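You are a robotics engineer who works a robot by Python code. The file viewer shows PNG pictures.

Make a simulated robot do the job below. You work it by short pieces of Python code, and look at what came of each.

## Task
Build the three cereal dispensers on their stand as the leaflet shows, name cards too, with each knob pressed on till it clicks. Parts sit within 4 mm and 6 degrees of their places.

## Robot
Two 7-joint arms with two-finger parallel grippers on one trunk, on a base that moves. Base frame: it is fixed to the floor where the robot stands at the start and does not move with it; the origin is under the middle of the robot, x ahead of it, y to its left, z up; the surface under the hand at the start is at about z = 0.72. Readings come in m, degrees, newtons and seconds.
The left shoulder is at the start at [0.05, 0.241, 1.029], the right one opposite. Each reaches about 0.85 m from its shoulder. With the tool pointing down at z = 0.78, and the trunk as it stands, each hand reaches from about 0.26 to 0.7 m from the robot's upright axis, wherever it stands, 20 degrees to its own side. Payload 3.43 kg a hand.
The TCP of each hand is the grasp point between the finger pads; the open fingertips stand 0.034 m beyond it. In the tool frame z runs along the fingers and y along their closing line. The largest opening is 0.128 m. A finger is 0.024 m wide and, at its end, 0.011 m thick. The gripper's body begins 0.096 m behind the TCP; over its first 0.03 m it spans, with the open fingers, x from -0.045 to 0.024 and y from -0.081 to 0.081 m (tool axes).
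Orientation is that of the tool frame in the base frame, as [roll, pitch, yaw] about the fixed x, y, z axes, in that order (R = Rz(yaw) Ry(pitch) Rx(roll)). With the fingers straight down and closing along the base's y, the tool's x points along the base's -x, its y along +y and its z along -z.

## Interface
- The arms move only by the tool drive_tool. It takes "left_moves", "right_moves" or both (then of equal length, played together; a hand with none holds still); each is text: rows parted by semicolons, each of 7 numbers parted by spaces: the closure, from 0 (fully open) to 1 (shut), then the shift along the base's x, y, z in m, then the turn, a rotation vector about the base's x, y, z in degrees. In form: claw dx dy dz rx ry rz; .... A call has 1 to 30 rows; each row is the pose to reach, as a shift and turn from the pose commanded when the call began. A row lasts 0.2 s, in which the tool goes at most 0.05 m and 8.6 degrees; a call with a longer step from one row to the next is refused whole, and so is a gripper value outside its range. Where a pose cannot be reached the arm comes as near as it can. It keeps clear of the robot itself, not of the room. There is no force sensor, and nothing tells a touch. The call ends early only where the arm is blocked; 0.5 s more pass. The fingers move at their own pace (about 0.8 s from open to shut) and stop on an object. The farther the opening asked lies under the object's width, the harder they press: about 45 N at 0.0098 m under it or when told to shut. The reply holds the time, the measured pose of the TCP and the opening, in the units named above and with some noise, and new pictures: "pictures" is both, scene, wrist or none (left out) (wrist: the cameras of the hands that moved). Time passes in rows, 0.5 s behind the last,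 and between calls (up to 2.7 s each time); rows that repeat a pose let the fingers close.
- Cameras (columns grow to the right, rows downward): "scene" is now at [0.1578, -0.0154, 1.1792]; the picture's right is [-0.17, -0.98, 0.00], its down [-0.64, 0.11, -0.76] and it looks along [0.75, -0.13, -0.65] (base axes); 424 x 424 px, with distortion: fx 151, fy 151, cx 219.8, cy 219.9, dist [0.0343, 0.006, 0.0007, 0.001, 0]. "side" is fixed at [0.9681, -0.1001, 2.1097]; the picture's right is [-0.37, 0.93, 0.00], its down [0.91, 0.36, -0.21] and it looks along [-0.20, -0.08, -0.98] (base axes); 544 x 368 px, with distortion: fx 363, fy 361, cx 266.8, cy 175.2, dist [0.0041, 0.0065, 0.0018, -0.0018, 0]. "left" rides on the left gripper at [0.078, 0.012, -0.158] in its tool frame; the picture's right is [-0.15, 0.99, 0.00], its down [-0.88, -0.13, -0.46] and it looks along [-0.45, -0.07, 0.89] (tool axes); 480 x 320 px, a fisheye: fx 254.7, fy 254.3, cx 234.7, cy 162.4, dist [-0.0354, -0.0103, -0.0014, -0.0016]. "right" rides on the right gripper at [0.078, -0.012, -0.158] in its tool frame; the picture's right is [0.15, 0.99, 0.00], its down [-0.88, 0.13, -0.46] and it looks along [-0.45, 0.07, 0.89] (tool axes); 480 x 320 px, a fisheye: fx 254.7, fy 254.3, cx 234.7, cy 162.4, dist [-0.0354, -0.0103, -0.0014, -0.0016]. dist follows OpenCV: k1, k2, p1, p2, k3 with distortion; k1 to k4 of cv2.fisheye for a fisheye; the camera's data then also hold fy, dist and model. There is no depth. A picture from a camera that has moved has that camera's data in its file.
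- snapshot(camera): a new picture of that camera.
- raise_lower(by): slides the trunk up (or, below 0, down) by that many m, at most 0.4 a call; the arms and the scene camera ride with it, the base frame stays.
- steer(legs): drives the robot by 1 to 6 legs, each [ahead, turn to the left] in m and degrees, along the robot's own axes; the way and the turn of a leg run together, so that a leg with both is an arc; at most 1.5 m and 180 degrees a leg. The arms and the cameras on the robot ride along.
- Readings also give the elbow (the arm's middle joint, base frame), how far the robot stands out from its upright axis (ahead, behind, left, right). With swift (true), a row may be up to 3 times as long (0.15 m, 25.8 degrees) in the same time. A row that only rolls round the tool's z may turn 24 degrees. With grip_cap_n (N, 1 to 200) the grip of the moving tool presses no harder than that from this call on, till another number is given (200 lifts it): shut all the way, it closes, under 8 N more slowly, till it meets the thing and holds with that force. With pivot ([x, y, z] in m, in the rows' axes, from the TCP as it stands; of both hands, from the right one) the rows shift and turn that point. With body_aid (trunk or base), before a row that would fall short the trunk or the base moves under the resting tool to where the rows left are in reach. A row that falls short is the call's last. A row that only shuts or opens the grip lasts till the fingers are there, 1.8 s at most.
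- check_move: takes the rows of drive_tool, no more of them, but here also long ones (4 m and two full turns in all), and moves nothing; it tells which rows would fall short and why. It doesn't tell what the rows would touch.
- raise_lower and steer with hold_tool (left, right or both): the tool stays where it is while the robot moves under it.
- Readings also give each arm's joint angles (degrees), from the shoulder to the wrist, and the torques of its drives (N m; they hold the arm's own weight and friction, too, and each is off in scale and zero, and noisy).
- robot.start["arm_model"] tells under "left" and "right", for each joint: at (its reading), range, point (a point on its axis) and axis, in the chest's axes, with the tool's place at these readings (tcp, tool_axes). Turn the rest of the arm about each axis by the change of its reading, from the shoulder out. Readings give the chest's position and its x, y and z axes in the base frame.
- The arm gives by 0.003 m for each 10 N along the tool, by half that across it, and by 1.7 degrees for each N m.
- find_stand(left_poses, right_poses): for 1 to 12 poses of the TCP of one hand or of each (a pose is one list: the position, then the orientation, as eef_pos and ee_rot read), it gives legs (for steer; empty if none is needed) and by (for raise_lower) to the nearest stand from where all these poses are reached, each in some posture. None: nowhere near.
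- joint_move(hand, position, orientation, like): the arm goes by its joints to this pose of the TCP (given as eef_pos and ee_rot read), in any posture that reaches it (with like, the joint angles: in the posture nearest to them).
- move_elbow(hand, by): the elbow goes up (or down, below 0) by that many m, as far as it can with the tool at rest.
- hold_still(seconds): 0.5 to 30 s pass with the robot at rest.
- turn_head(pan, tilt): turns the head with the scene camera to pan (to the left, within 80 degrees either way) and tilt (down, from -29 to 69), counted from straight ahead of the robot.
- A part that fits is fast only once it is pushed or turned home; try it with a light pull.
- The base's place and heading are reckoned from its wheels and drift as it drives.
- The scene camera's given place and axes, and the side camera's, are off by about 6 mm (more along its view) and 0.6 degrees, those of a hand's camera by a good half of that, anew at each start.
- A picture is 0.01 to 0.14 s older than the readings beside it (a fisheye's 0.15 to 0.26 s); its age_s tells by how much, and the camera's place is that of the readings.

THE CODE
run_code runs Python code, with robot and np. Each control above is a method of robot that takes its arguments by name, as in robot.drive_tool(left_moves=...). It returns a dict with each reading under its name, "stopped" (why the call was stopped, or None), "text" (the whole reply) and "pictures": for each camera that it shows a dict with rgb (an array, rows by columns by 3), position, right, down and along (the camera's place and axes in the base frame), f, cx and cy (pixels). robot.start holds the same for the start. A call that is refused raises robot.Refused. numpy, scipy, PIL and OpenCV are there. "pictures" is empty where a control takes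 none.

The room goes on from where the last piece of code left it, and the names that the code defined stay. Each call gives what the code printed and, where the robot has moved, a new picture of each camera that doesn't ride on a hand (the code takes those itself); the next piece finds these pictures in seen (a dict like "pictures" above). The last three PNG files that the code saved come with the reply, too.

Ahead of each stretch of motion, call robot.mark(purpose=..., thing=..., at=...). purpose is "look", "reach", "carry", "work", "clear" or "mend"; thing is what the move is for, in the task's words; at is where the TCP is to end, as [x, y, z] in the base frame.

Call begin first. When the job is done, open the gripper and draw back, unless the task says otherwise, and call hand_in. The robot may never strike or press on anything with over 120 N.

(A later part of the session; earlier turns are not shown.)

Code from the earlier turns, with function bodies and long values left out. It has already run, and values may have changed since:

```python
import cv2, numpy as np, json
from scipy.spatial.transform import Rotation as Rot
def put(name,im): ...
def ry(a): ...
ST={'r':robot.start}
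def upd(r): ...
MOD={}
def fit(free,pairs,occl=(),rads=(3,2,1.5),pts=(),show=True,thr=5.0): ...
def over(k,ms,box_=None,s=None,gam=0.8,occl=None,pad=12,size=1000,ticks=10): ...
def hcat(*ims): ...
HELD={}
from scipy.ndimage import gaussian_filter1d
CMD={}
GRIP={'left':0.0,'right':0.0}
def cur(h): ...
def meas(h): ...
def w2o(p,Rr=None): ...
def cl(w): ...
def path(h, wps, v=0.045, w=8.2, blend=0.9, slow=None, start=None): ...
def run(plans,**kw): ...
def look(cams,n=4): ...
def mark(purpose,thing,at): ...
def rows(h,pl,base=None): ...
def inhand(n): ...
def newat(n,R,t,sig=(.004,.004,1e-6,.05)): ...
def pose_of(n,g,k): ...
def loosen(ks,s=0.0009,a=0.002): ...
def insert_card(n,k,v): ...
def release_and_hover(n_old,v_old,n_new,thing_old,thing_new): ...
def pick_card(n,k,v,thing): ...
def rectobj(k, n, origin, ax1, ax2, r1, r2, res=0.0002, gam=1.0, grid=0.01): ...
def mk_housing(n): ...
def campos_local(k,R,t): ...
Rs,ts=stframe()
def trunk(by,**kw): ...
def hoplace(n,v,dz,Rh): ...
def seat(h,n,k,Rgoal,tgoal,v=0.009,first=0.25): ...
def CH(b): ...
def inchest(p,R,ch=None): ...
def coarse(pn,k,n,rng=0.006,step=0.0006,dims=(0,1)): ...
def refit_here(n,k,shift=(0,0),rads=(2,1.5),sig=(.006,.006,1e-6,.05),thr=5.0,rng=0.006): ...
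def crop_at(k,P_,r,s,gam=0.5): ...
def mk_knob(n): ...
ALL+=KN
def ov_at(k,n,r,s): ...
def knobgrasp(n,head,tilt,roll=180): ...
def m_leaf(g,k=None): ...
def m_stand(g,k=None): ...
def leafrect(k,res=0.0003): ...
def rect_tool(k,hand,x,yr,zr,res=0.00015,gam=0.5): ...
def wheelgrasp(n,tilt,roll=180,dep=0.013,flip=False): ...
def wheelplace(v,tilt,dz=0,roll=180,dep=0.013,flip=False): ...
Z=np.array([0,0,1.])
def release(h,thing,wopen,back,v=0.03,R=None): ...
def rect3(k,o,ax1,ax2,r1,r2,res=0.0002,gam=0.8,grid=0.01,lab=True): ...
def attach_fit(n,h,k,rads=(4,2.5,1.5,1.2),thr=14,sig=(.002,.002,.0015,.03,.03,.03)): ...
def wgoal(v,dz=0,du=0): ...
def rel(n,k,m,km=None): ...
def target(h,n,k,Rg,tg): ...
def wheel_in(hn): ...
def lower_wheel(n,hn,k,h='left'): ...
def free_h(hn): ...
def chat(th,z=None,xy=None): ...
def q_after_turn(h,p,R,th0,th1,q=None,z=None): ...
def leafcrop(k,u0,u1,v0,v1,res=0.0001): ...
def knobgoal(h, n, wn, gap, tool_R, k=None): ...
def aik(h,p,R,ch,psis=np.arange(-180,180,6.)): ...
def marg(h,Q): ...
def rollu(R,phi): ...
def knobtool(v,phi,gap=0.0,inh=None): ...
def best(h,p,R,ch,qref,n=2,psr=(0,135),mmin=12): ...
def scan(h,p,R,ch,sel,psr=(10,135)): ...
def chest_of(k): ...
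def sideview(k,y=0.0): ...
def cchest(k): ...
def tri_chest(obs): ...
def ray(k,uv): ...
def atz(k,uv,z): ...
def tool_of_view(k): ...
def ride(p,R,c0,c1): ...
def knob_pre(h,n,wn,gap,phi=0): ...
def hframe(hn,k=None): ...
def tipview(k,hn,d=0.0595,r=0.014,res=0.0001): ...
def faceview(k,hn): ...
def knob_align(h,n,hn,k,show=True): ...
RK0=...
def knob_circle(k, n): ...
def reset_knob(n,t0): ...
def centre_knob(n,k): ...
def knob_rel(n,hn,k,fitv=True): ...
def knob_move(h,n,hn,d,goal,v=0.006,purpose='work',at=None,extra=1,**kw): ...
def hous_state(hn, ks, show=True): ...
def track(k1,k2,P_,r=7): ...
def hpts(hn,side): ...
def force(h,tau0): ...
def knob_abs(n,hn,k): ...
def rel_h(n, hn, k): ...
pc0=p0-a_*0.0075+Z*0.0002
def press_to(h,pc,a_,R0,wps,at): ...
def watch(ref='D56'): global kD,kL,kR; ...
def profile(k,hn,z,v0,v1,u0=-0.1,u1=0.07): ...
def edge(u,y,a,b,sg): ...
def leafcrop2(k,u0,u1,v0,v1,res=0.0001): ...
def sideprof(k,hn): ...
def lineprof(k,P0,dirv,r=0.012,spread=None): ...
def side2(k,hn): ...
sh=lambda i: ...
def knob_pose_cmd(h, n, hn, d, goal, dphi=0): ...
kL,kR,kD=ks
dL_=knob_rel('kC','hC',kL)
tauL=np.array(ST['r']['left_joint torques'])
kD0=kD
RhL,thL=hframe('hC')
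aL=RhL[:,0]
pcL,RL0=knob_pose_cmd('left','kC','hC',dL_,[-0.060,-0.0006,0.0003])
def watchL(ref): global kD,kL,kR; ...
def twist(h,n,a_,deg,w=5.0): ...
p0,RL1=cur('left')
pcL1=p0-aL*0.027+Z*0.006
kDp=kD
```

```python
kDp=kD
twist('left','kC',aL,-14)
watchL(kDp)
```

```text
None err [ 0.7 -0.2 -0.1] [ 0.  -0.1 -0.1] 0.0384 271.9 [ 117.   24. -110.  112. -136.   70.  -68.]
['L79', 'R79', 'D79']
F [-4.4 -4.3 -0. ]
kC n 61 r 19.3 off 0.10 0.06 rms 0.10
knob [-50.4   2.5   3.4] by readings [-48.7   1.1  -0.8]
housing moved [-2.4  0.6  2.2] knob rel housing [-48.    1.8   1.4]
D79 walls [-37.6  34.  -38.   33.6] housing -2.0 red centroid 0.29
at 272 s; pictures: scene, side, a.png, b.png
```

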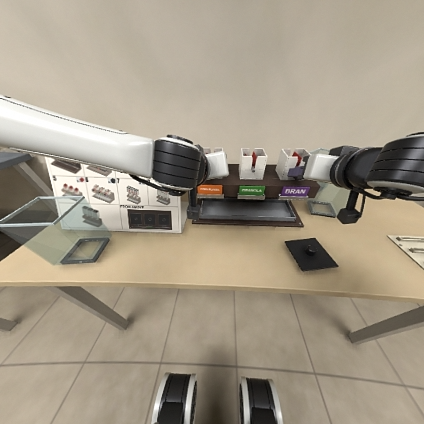

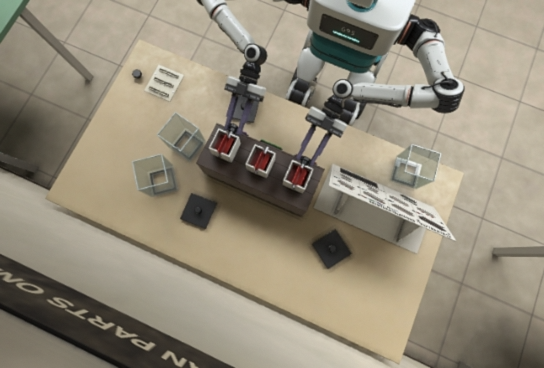

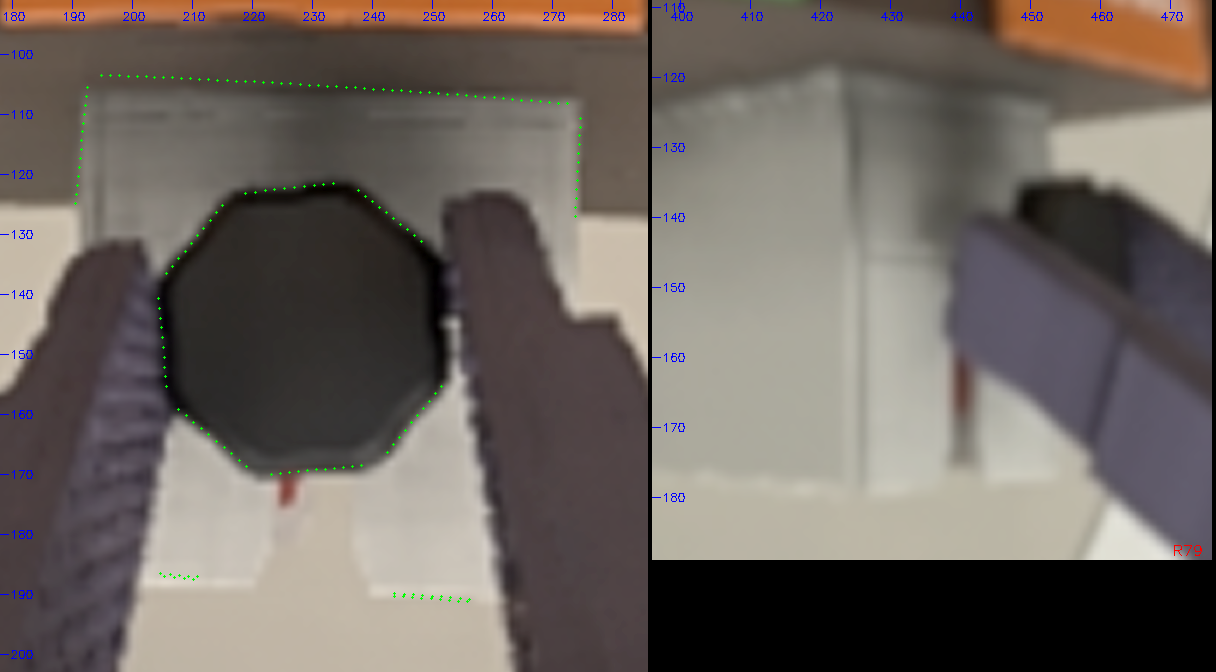

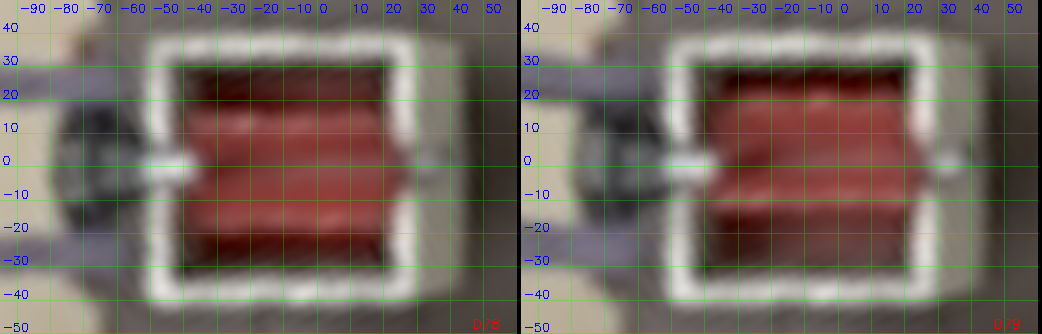

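```python
p0,R0=cur('left')
pl=path('left',[(p0+aL*0.0045,R0,None,0.004)],blend=0.3)
mark('work','knob',pl[-1][0]); run({'left':pl})
RhL,thL=hframe('hC')
Rk_=RhL@ry(-90); newat('kC',np.eye(3),thL-aL*0.046,sig=(.002,.002,.002,.05))
def m_knob_on(hn):
    def f(g,k=None):
        R_,t_=hframe(hn); return np.zeros((0,2,3)),[(t_-R_[:,0]*0.0648,R_,np.array([0.0052,0.019,0.019])),(t_-R_[:,0]*0.053,R_,np.array([0.007,0.011,0.011]))]
    return f
MOD0=dict(MOD); MOD['kC']=m_knob_on('hC')
release('left','knob',cl(0.054),-aL*0.05+Z*0.015,v=0.022)
ks=look(['left','right','side'],8); loosen(ks[:2]); kL,kR,kD=ks; side2(kD,'hC')
put('a.png',hcat(crop_at(kL,thL-aL*0.05,55,5.5,0.6),crop_at(kR,thL-aL*0.04,40,7.5,0.6)))
put('b.png',hcat(*[rect3(k,hframe('hC')[1],Rs[:,0],Rs[:,1],(-.095,.06),(-.05,.05),0.0003,gam=0.7) for k in('D77','D79',kD)]))
```

```text
left rows 2 at [ 0.6083 -0.0964  0.9288] err mm [ 0.7 -0.3  0.1] deg [0.1 0.  0.2] w 0.0384 q [117, 23, -110, 111, -136, 69, -69] el [0.34, 0.22, 1.11] t 273.3
["left joints allow a turn about the tool's z of: [130.0, -280.0]"]
left rows 5 at [ 0.5582 -0.0943  0.9453] err mm [ 0.6 -0.2  1.6] deg [0.1 0.  0.2] w 0.0545 q [122, 25, -108, 120, -132, 75, -65] el [0.33, 0.22, 1.13] t 275.2
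["left joints allow a turn about the tool's z of: [140.0, -280.0]"]
['L80', 'R80', 'D80']
D80 walls [-37.   34.4 -37.6  34. ] housing -1.52 red centroid 0.05
at 275 s; pictures: scene, side, a.png, b.png
```

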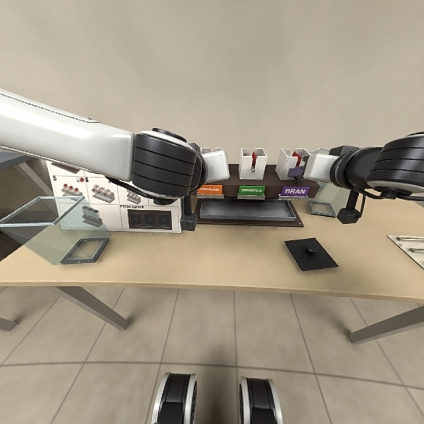

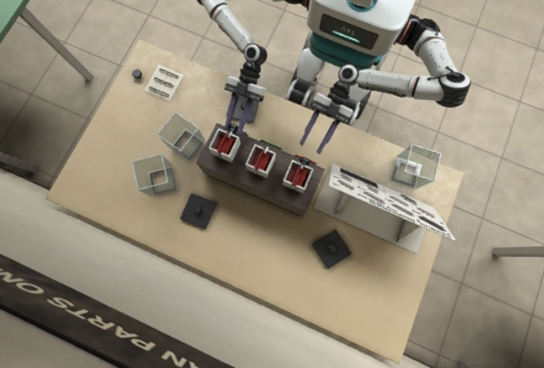

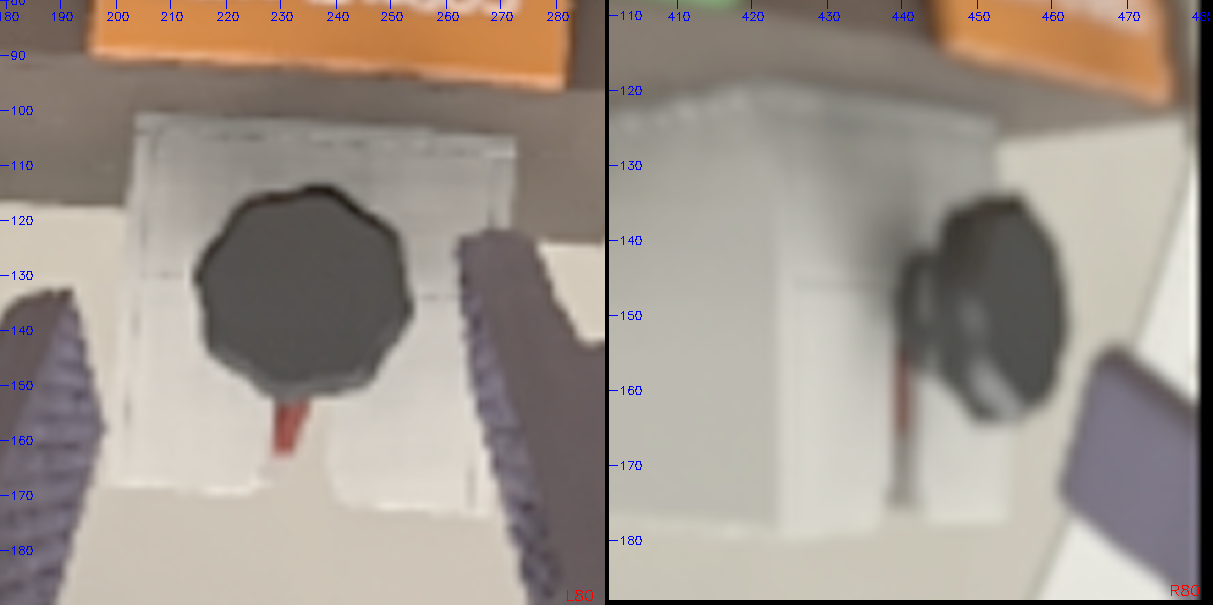

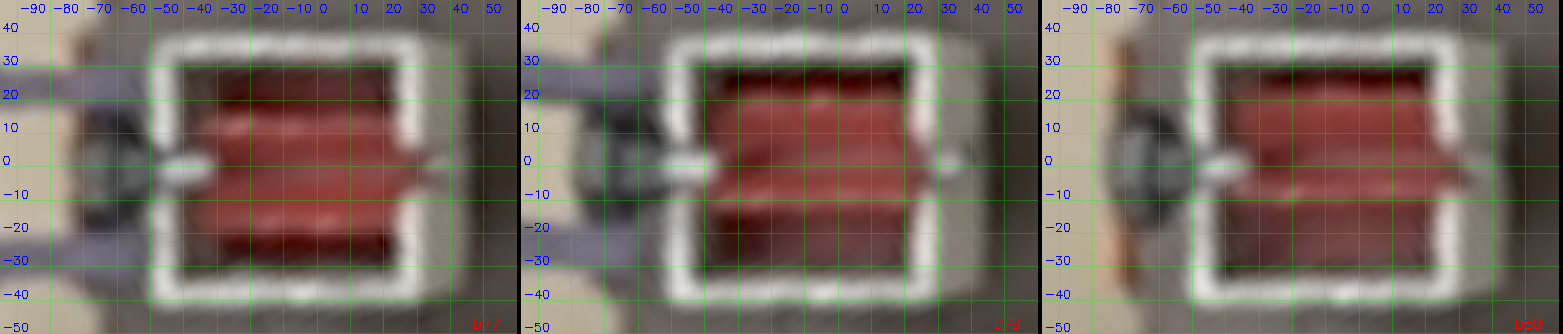

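```python
p0,R0=cur('right'); R_,t_=hframe('hB'); a_=R_[:,0]
# the knob slid 6 mm back and 2.4 mm up in the pads
h_,pn_,Rk0,t0=HELD['kB']; HELD['kB']=(h_,pn_,Rk0,t0+RK0[:,2]*0.0058-RK0[:,0]*0.0015)
ks=look(['right'],8); loosen(ks); kR=ks[0]
E=fit(['v_'+kR],[(kR,m) for m in('stand','hA','hC')],occl=ALL,rads=(3,2,1.2),thr=8,show=False)
centre_knob('kB',kR); knob_abs('kB','hB',kR); rel_h('kB','hB',kR)
tau0=np.array(ST['r']['right_joint torques'])
press_to('right',pc0,a_,R0,[(0.0235,-0.002,0.005),(0.0335,-0.008,0.004)],pc0+a_*0.024)
def watchR(ref):
    global kR,kL,kD
    ks=look(['left','right','side'],8); loosen(ks[:2]); kL,kR,kD=ks
    print('F',force('right',tau0)); knob_abs('kB','hB',kR); rel_h('kB','hB',kR); side2(kD,'hB'); print('paddles',paddles(kD,'hB'))
    put('a.png',hcat(over(kR,['kB','hB'],s=6,occl=ALL),crop_at(kL,hframe('hB')[1]-Rs[:,0]*0.03,40,7,0.8)))
    put('b.png',hcat(*[rect3(k,hframe('hB')[1],Rs[:,0],Rs[:,1],(-.095,.06),(-.05,.05),0.0003,gam=0.7) for k in(ref,kD)]))
def paddles(k,hn):
    R_,t_=hframe(hn); s,c=lineprof(k,t_+Z*0.027,R_[:,1],0.03,R_[:,0]*0.015); y=gaussian_filter1d(c[:,0],6)
    i=[j for j in range(1,len(y)-1) if y[j]>y[j-1] and y[j]>=y[j+1] and y[j]>0.6*y.max()]
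    return [(round(float(s[j]),1),int(y[j])) for j in i]
for k in('D76','D77','D78','D79','D80'): print(k,paddles(k,'hC'))
for k in('D56','D65','D66','D67','D68','D69','D70','D71','D72','D73'): print(k,paddles(k,'hB'))
watchR('D73')
```

```text
['R81']
kB n 60 r 18.9 off -0.95 0.10 rms 0.66
kB n 60 r 19.0 off -0.17 -0.02 rms 0.36
kB in hand [-0.0076 -0.0002  0.0352]
kB n 60 r 19.1 off -0.06 0.01 rms 0.18
knob [-53.1  -0.8   0.3] by readings [-52.8   0.9  -1.2]
housing moved [-0.1 -0.3  0.1] knob rel housing [-53.   -0.5   0.1]
None err [-9.7  1.   7.3] [ 0.2 -0.5  0. ] 0.0376 276.9 [0.0126, -0.1173, 0.9841]
D76 [(-17.8, 118), (6.1, 119)]
D77 [(-15.0, 124), (11.3, 116)]
D78 [(-14.0, 122), (11.8, 117)]
D79 [(-8.1, 121), (17.1, 116)]
D80 [(-22.9, 77), (-6.9, 118), (0.3, 95), (18.1, 112)]
D56 [(-7.7, 112), (18.5, 114)]
D65 [(-7.7, 116), (18.3, 117)]
D66 [(-7.7, 115), (18.4, 115)]
D67 [(-28.8, 67), (-8.4, 105), (17.7, 101)]
D68 [(-8.0, 110), (18.4, 110)]
D69 [(-7.9, 107), (18.3, 109)]
D70 [(-7.9, 111), (18.5, 108)]
D71 [(-28.9, 74), (-9.3, 109), (17.3, 118)]
D72 [(-29.0, 75), (-9.7, 116), (5.9, 117), (16.5, 121)]
D73 [(-28.3, 72), (-9.0, 113), (17.1, 112)]
['L82', 'R82', 'D82']
F [20.3  3.4 -8.8]
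kB n 45 r 19.2 off 0.09 -0.08 rms 0.16
knob [-41.1  -0.4   2.7] by readings [-40.2   1.    0.7]
housing moved [ 1.5 -0.2  1.4] knob rel housing [-42.6  -0.2   1.2]
D82 walls [-32.4  40.  -32.6  40. ] housing 3.75 red centroid 6.43
paddles [(-29.1, 70), (-8.9, 107), (17.1, 106)]
at 277 s; pictures: scene, side, a.png, b.png
```

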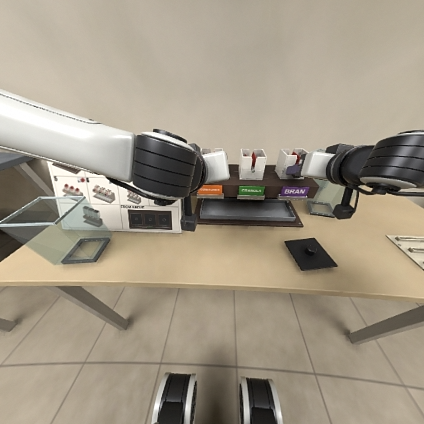

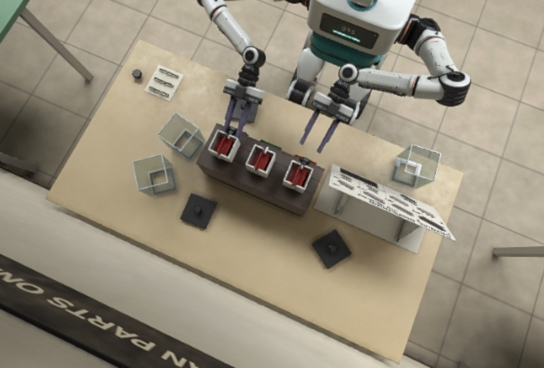

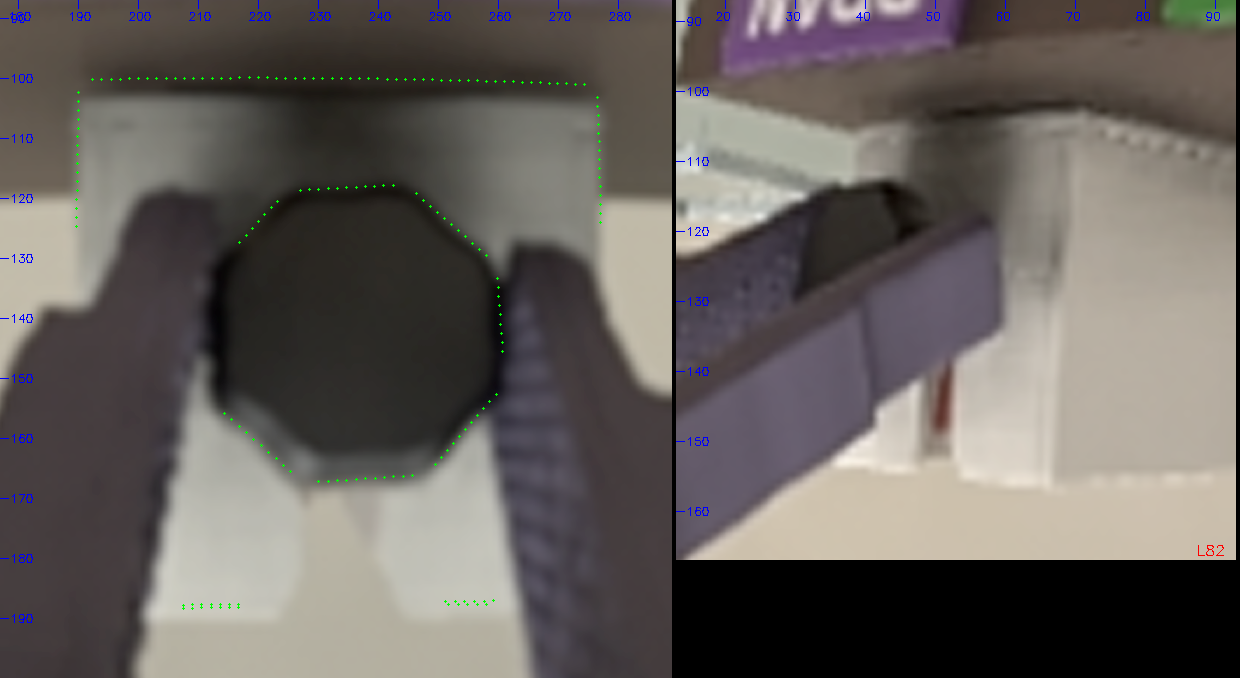

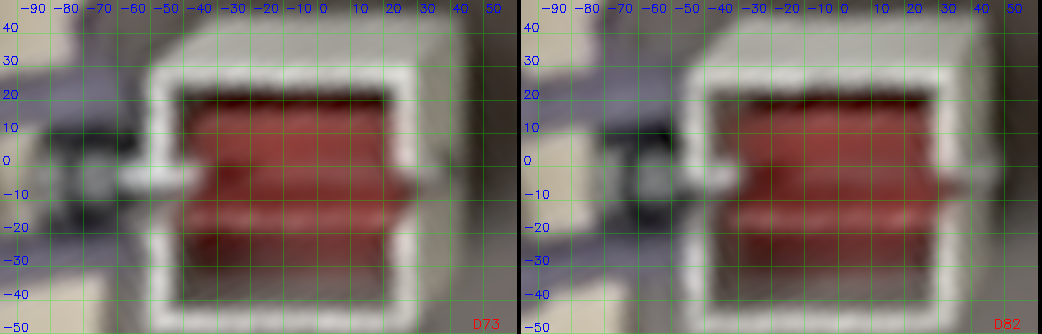

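```python
def nudge(h,n,dp,rot=(0,0,0),N=2,piv=0.007):
    p0,R0=cur(h); Rk,tk=inhand(n); c=tk+Rk[:,2]*piv; e0=p0+R0@c; pl=[]
    for i in range(1,N+1):
        R1=Rot.from_rotvec(Rs@np.radians(rot)*i/N).as_matrix()@R0; pl.append((e0+Rs@np.array(dp)*i/N-R1@c,R1,GRIP[h]))
    pl.append(pl[-1]); mark('work','knob',pl[-1][0])
    r=upd(robot.drive_tool(**{h+'_moves':rows(h,pl)})); CMD[h]=w2o(*pl[-1][:2])
    print(r['stopped'],'err',(Rs.T@(meas(h)[0]-pl[-1][0])*1000).round(1),np.degrees(Rs.T@Rot.from_matrix(meas(h)[1]@pl[-1][1].T).as_rotvec()).round(1),r[h+'_grip_width'],r['clock'],np.round(r[h+'_joint angles']))
kDp=kD
nudge('right','kB',[0.0005,0,-0.0035],(0,4,0),3)
watchR(kDp)
```

```text
None err [-10.7   1.2   7.5] [ 0.1 -0.6 -0.3] 0.0376 277.8 [ 106.   56.  -97.  116. -132.   62. -102.]
['L83', 'R83', 'D83']
F [22.5  3.8 -9. ]
kB n 44 r 19.2 off 0.21 0.04 rms 0.26
knob [-41.6   0.5  -0.2] by readings [-40.7   1.   -3. ]
housing moved [0.7 0.7 1.9] knob rel housing [-42.4  -0.3  -2. ]
D83 walls [-34.8  37.  -34.8  37.1] housing 1.15 red centroid 4.29
paddles [(-29.6, 74), (-8.5, 111), (17.3, 106)]
at 278 s; pictures: scene, side, a.png, b.png
```

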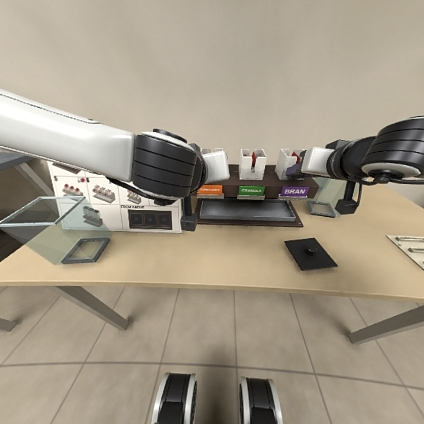

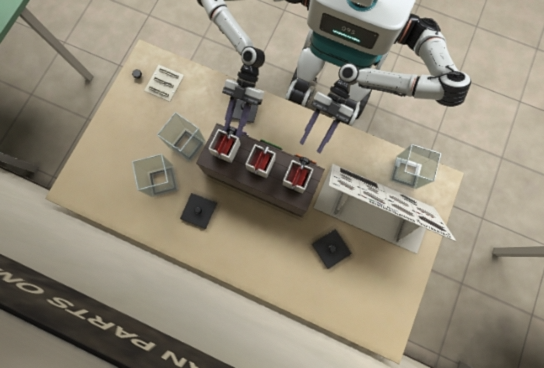

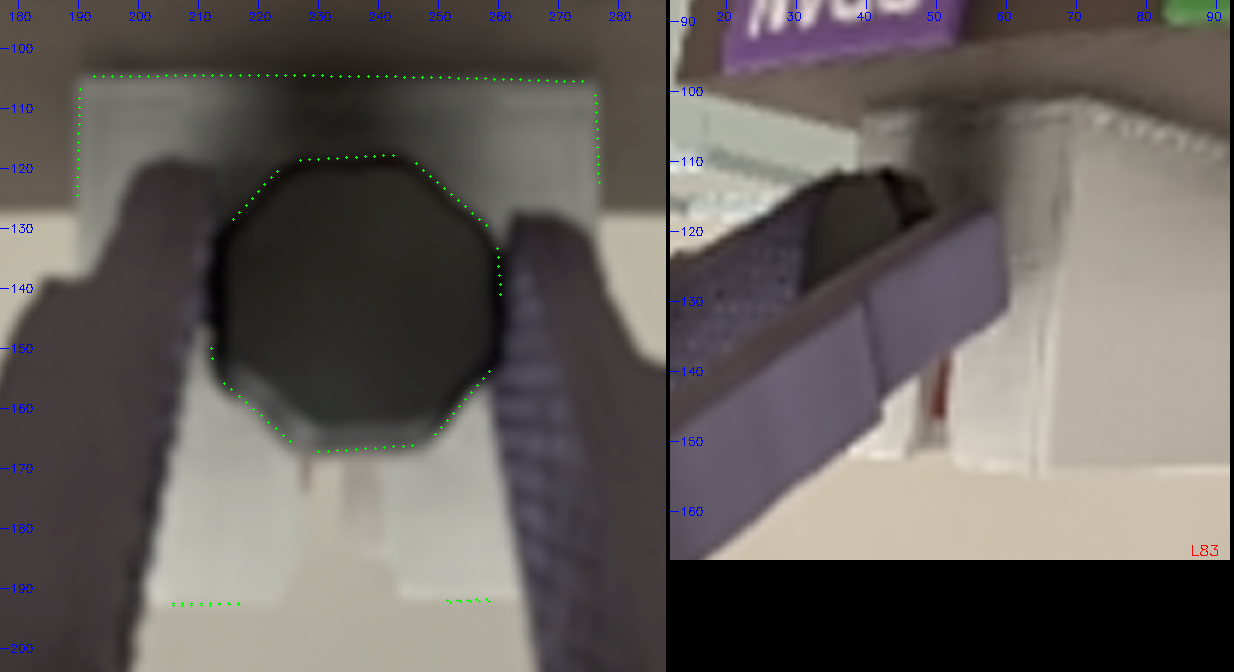

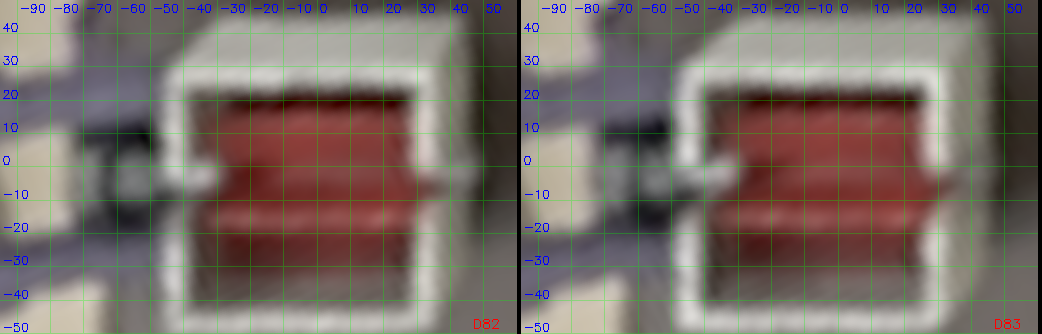

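```python
kDp=kD
twist('right','kB',a_,-15)
watchR(kDp)
```

```text
None err [-9.6  0.9  7.9] [ 0.1 -0.2 -0. ] 0.0376 278.9 [ 110.   50. -102.  115. -134.   71. -108.]
['L84', 'R84', 'D84']
F [23.5  1.7 -7.8]
kB n 37 r 20.3 off 1.66 -0.14 rms 0.47
knob [-41.2   0.6  -1.9] by readings [-39.7   0.9  -3. ]
housing moved [ 1.5 -0.1  0.6] knob rel housing [-42.7   0.6  -2.5]
D84 walls [-35.2  36.3 -35.6  36.2] housing 0.46 red centroid 4.56
paddles [(-17.3, 95), (-3.2, 112), (20.2, 92)]
at 279 s; pictures: scene, side, a.png, b.png
```

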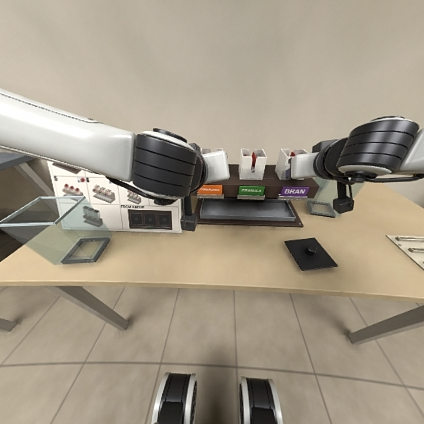

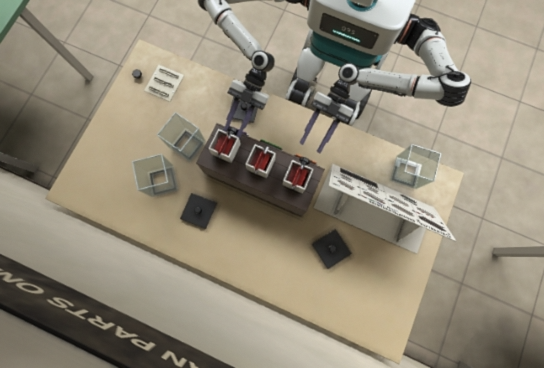

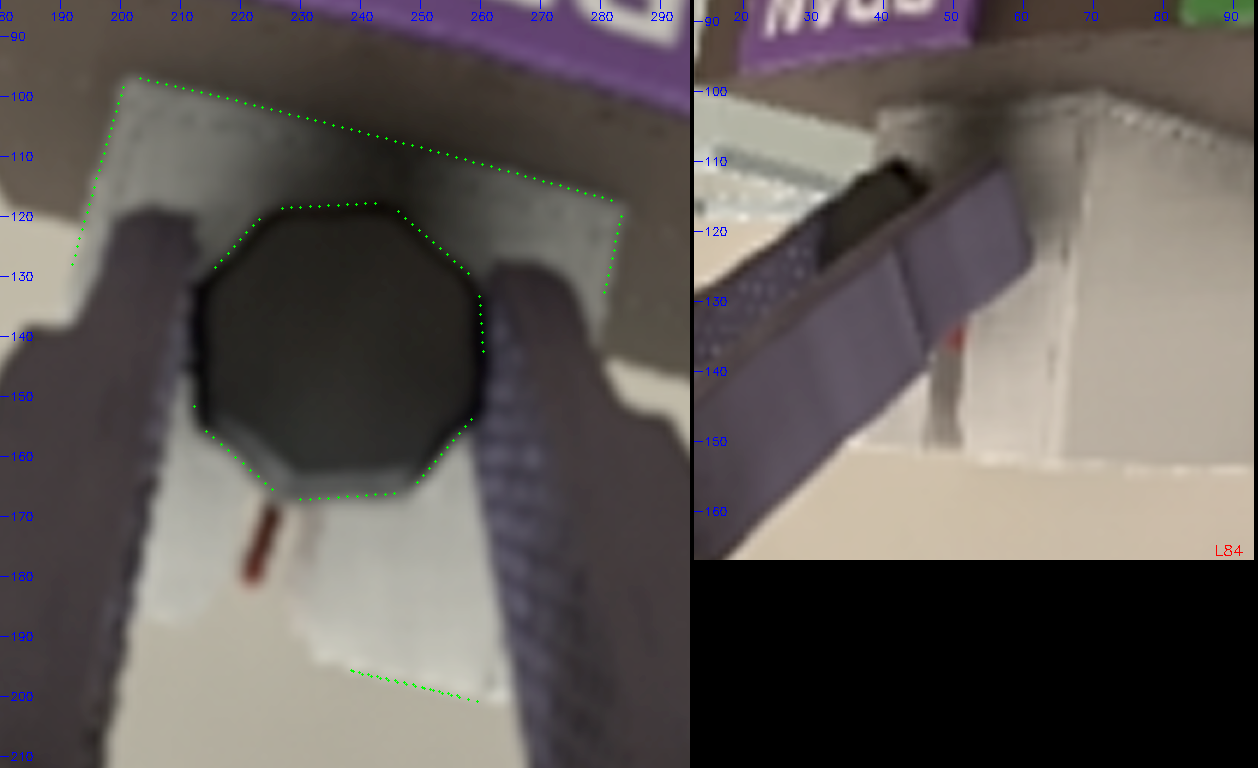

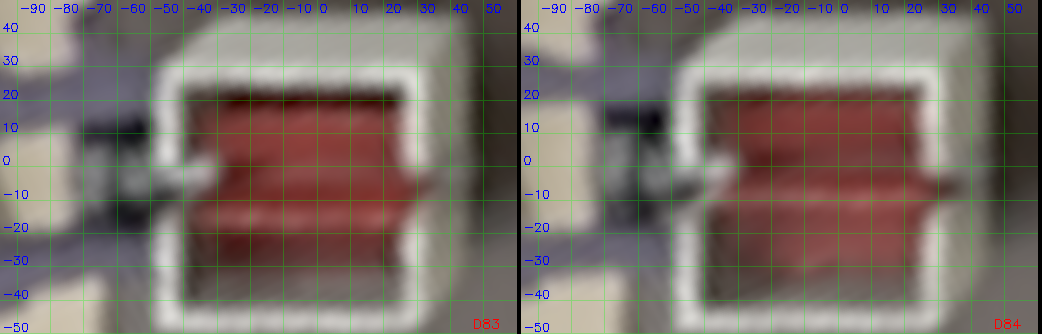

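```python
p0,RR1=cur('right'); pcR1=p0+Rs@np.array([-0.0091,0.0005,0.0076])   # commanded pose of contact without force
kDp=kD
press_to('right',pcR1,a_,RR1,[(0.0,0,0.005),(-0.0095,0,0.004)],pcR1-a_*0.0095)
watchR(kDp)
```

```text
None err [ 0.7 -0.1  0.4] [-0.   0.2  0.1] 0.0376 280.3 [0.0151, -0.1175, 0.9851]
['L85', 'R85', 'D85']
F [-2.3 -1.5  1.4]
kB n 45 r 19.1 off 0.25 -0.17 rms 0.52
knob [-48.7  -0.2  -3.2] by readings [-48.1   0.4  -3.1]
housing moved [-0.5 -0.4 -0.1] knob rel housing [-48.2   0.2  -3.1]
D85 walls [-42.2  28.7 -42.3  28.5] housing -6.81 red centroid -3.16
paddles [(-16.7, 95), (-5.0, 118), (18.5, 114)]
at 280 s; pictures: scene, side, a.png, b.png
```

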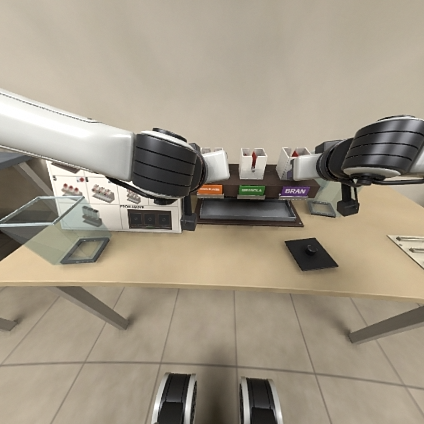

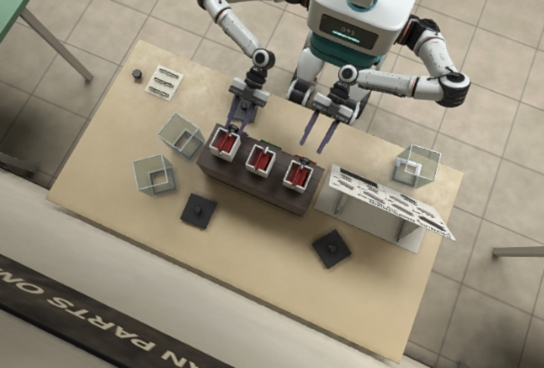

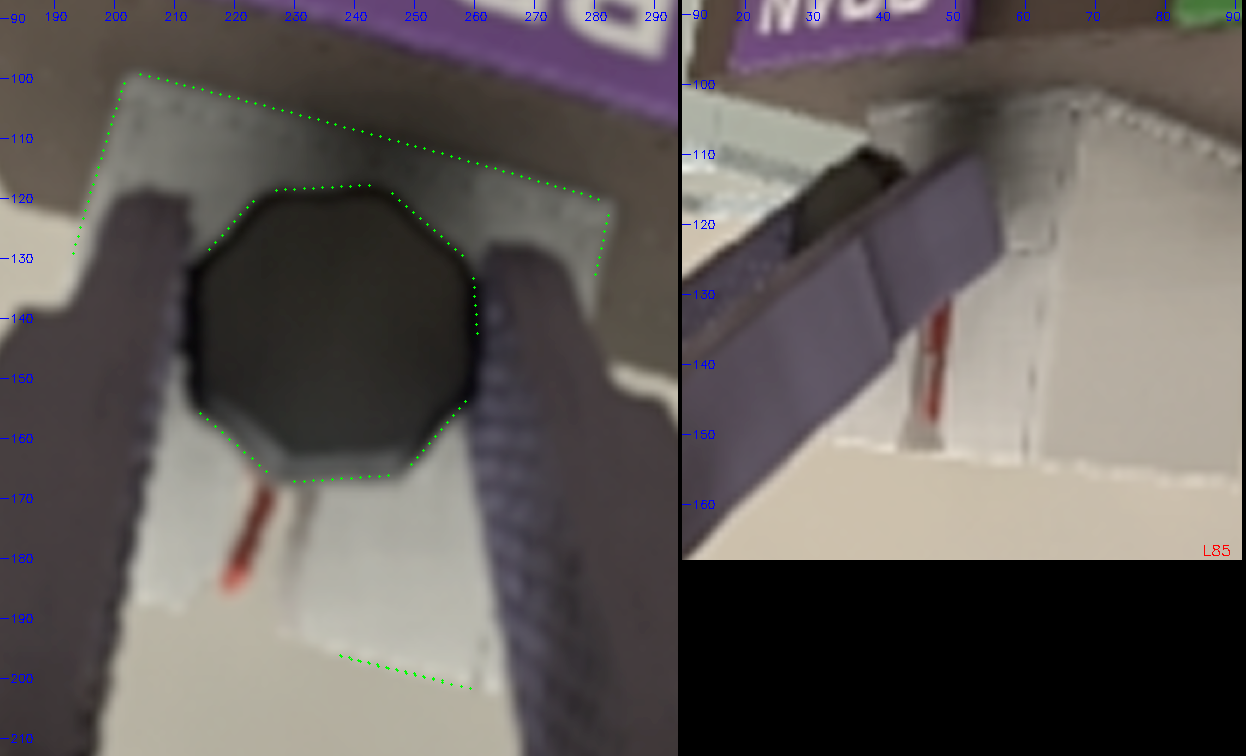

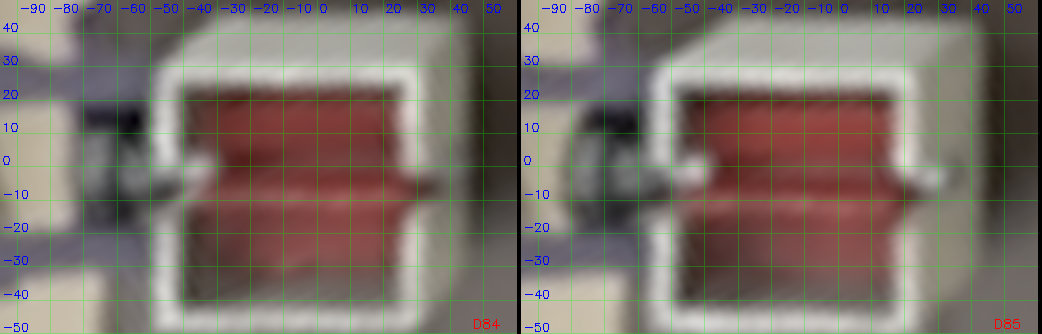

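```python
kDp=kD
twist('right','kB',a_,15)
watchR(kDp)
```

```text
None err [-0.7  0.2  0. ] [-0.  -0.1  0.5] 0.0376 281.4 [ 107.   58.  -98.  118. -132.   62. -102.]
['L86', 'R86', 'D86']
F [ 0.8 -1.5 -1. ]
kB n 44 r 19.0 off 0.10 -0.08 rms 0.42
knob [-50.3   0.2  -2.3] by readings [-49.4   1.   -3.2]
housing moved [-1.7 -0.2  0.5] knob rel housing [-48.6   0.5  -2.7]
D86 walls [-42.6  28.  -42.6  28.1] housing -7.26 red centroid -4.52
paddles [(-11.7, 117), (5.2, 127), (14.4, 129)]
at 281 s; pictures: scene, side, a.png, b.png
```

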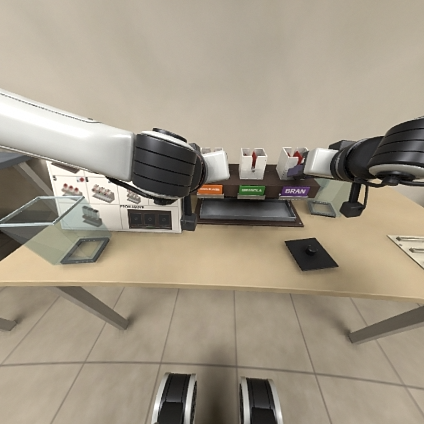

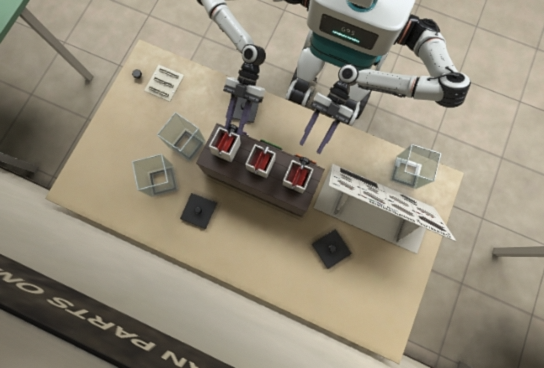

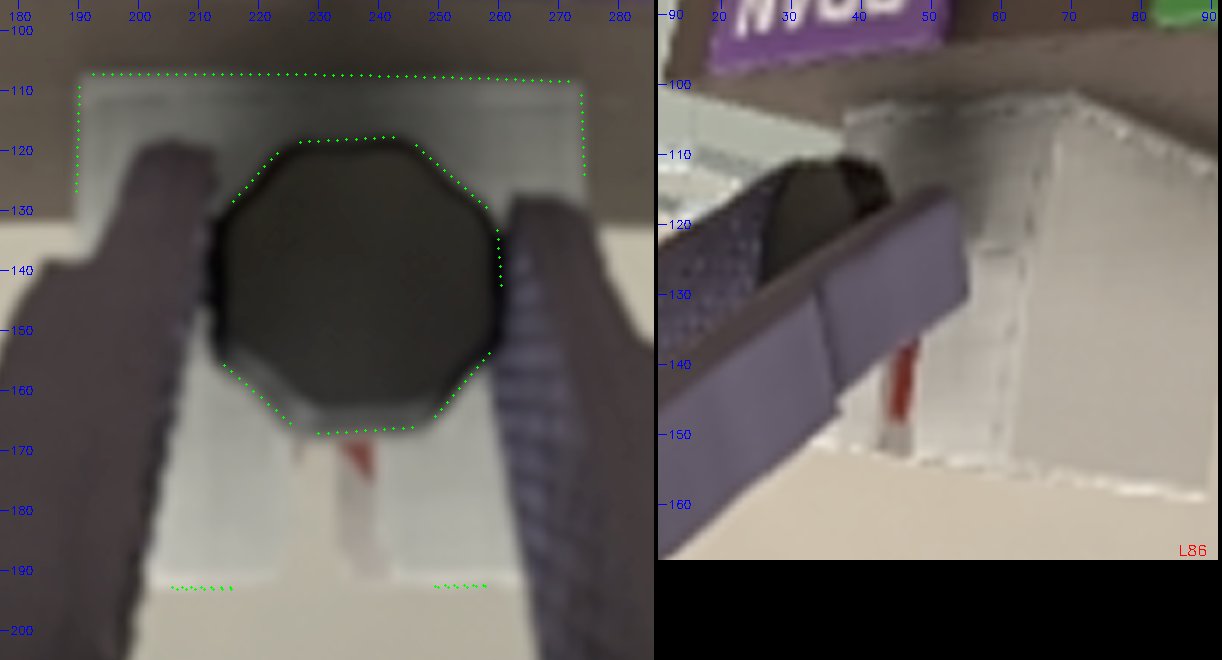

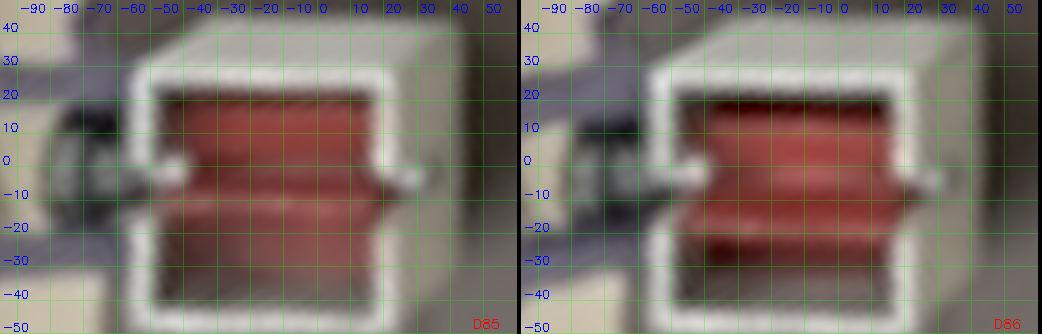

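```python
kDp=kD
nudge('right','kB',[0.0055,-0.0003,0.0018],(0,1,0),3)
watchR(kDp)
```

```text
None err [ 0.  -0.  -0.5] [-0.2 -0.3  0.1] 0.0376 282.8 [ 107.   57.  -97.  116. -130.   62. -103.]
['L87', 'R87', 'D87']
F [-2.3 -2.8  0.7]
kB n 44 r 19.2 off 0.15 -0.05 rms 0.19
knob [-44.5  -0.1  -0.7] by readings [-43.2   0.2  -2. ]
housing moved [-2.8  0.2  1.4] knob rel housing [-41.7  -0.3  -2.1]
D87 walls [-36.8  34.7 -36.6  35.2] housing -0.87 red centroid 0.69
paddles [(-12.3, 116), (14.1, 126)]
at 283 s; pictures: scene, side, a.png, b.png
```

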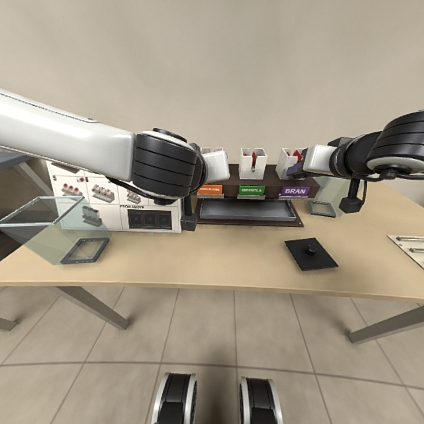

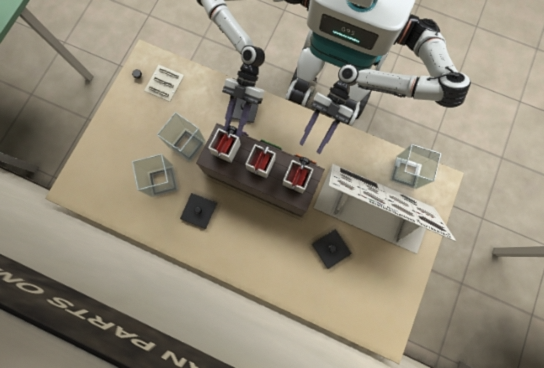

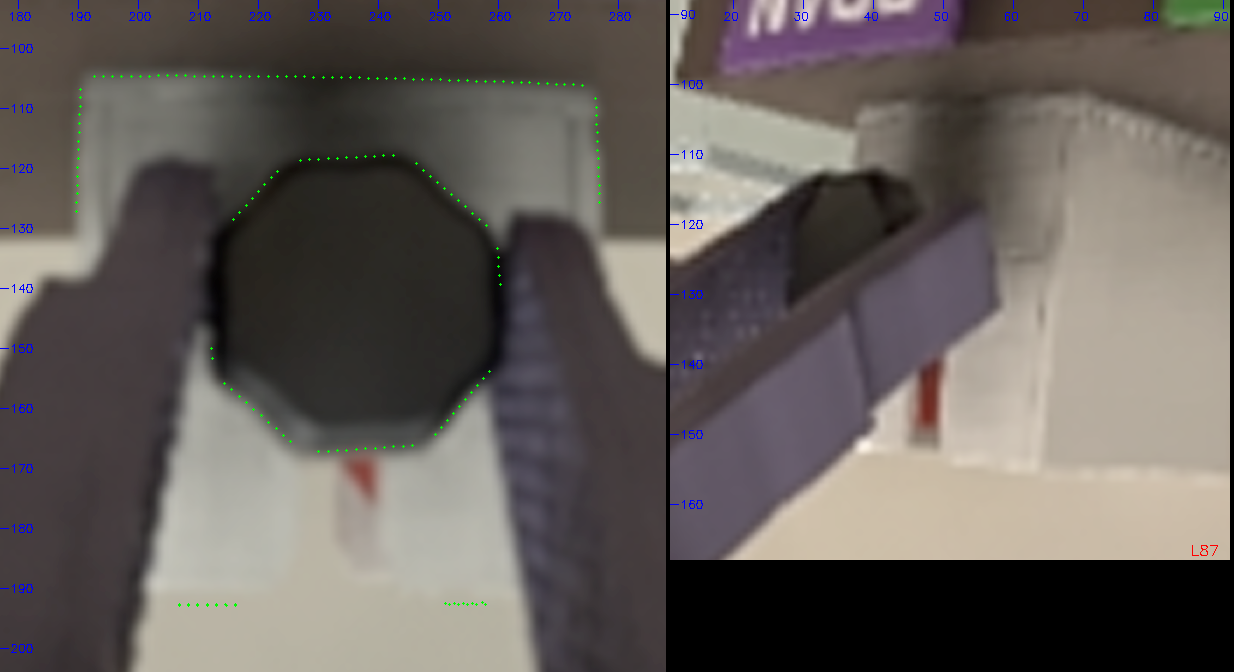

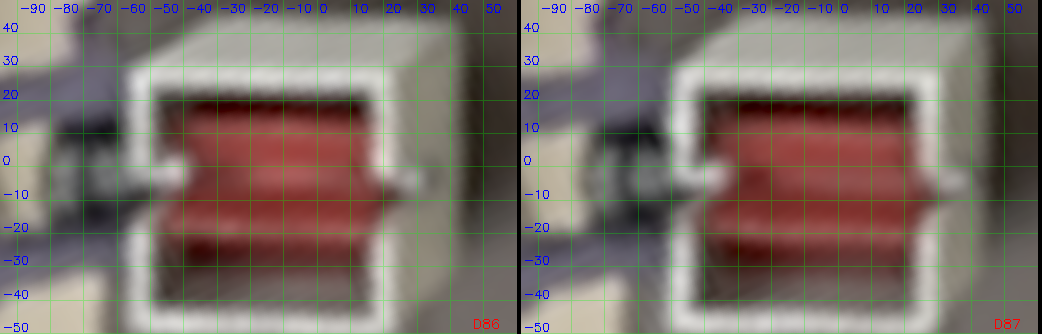

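```python
import inspect
print(cur('right'),cur('left'))
```

```text
(array([ 0.6052, -0.3693,  0.9295]), array([[-0.5312,  0.0516,  0.8457],
       [ 0.1446,  0.989 ,  0.0304],
       [-0.8348,  0.1384, -0.5328]])) (array([ 0.5576, -0.0941,  0.9437]), array([[-0.4647,  0.0271,  0.8851],
       [-0.1719,  0.9778, -0.1201],
       [-0.8686, -0.2079, -0.4497]]))
at 283 s; pictures: none, as the robot has not moved
```

```python
newat('kB',np.eye(3),hframe('hB')[1]-Rs[:,0]*0.046,sig=(.002,.002,.002,.05)); MOD['kB']=m_knob_on('hB')
r=release('right','knob',cl(0.054),-Rs[:,0]*0.05+Z*0.015,v=0.022)
print(r['stopped'],r['right_grip_width'],r['clock'],np.round(r['right_joint angles']))
ks=look(['left','right','side'],8); loosen(ks[:2]); kL,kR,kD=ks
side2(kD,'hB'); side2(kD,'hC'); side2(kD,'hA')
put('a.png',hcat(crop_at(kR,hframe('hB')[1]-Rs[:,0]*0.03,110,3,0.8),crop_at(kL,hframe('hB')[1]-Rs[:,0]*0.03,40,7,0.8)))
put('b.png',rect3(kD,hframe('hA')[1],Rs[:,1]*-1,Rs[:,0]*-1,(-.2,.2),(-.06,.1),0.0004,gam=0.7))
```

```text
right rows 5 at [ 0.5554 -0.3679  0.9448] err mm [ 0.1 -0.5  0.3] deg [-0.1  0.2  0.1] w 0.054 q [110, 62, -95, 126, -127, 68, -102] el [0.2, -0.63, 1.04] t 284.6
["right joints allow a turn about the tool's z of: [330.0, -90.0]"]
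None 0.054 284.6 [ 110.   62.  -95.  126. -127.   68. -102.]
['L88', 'R88', 'D88']
D88 walls [-36.8  34.8 -36.6  34.9] housing -0.95 red centroid 1.45
D88 walls [-37.   34.4 -37.6  34. ] housing -1.52 red centroid 0.07
D88 walls [-35.9  35.6 -35.8  35.6] housing -0.16 red centroid 4.19
at 285 s; pictures: scene, side, a.png, b.png
```

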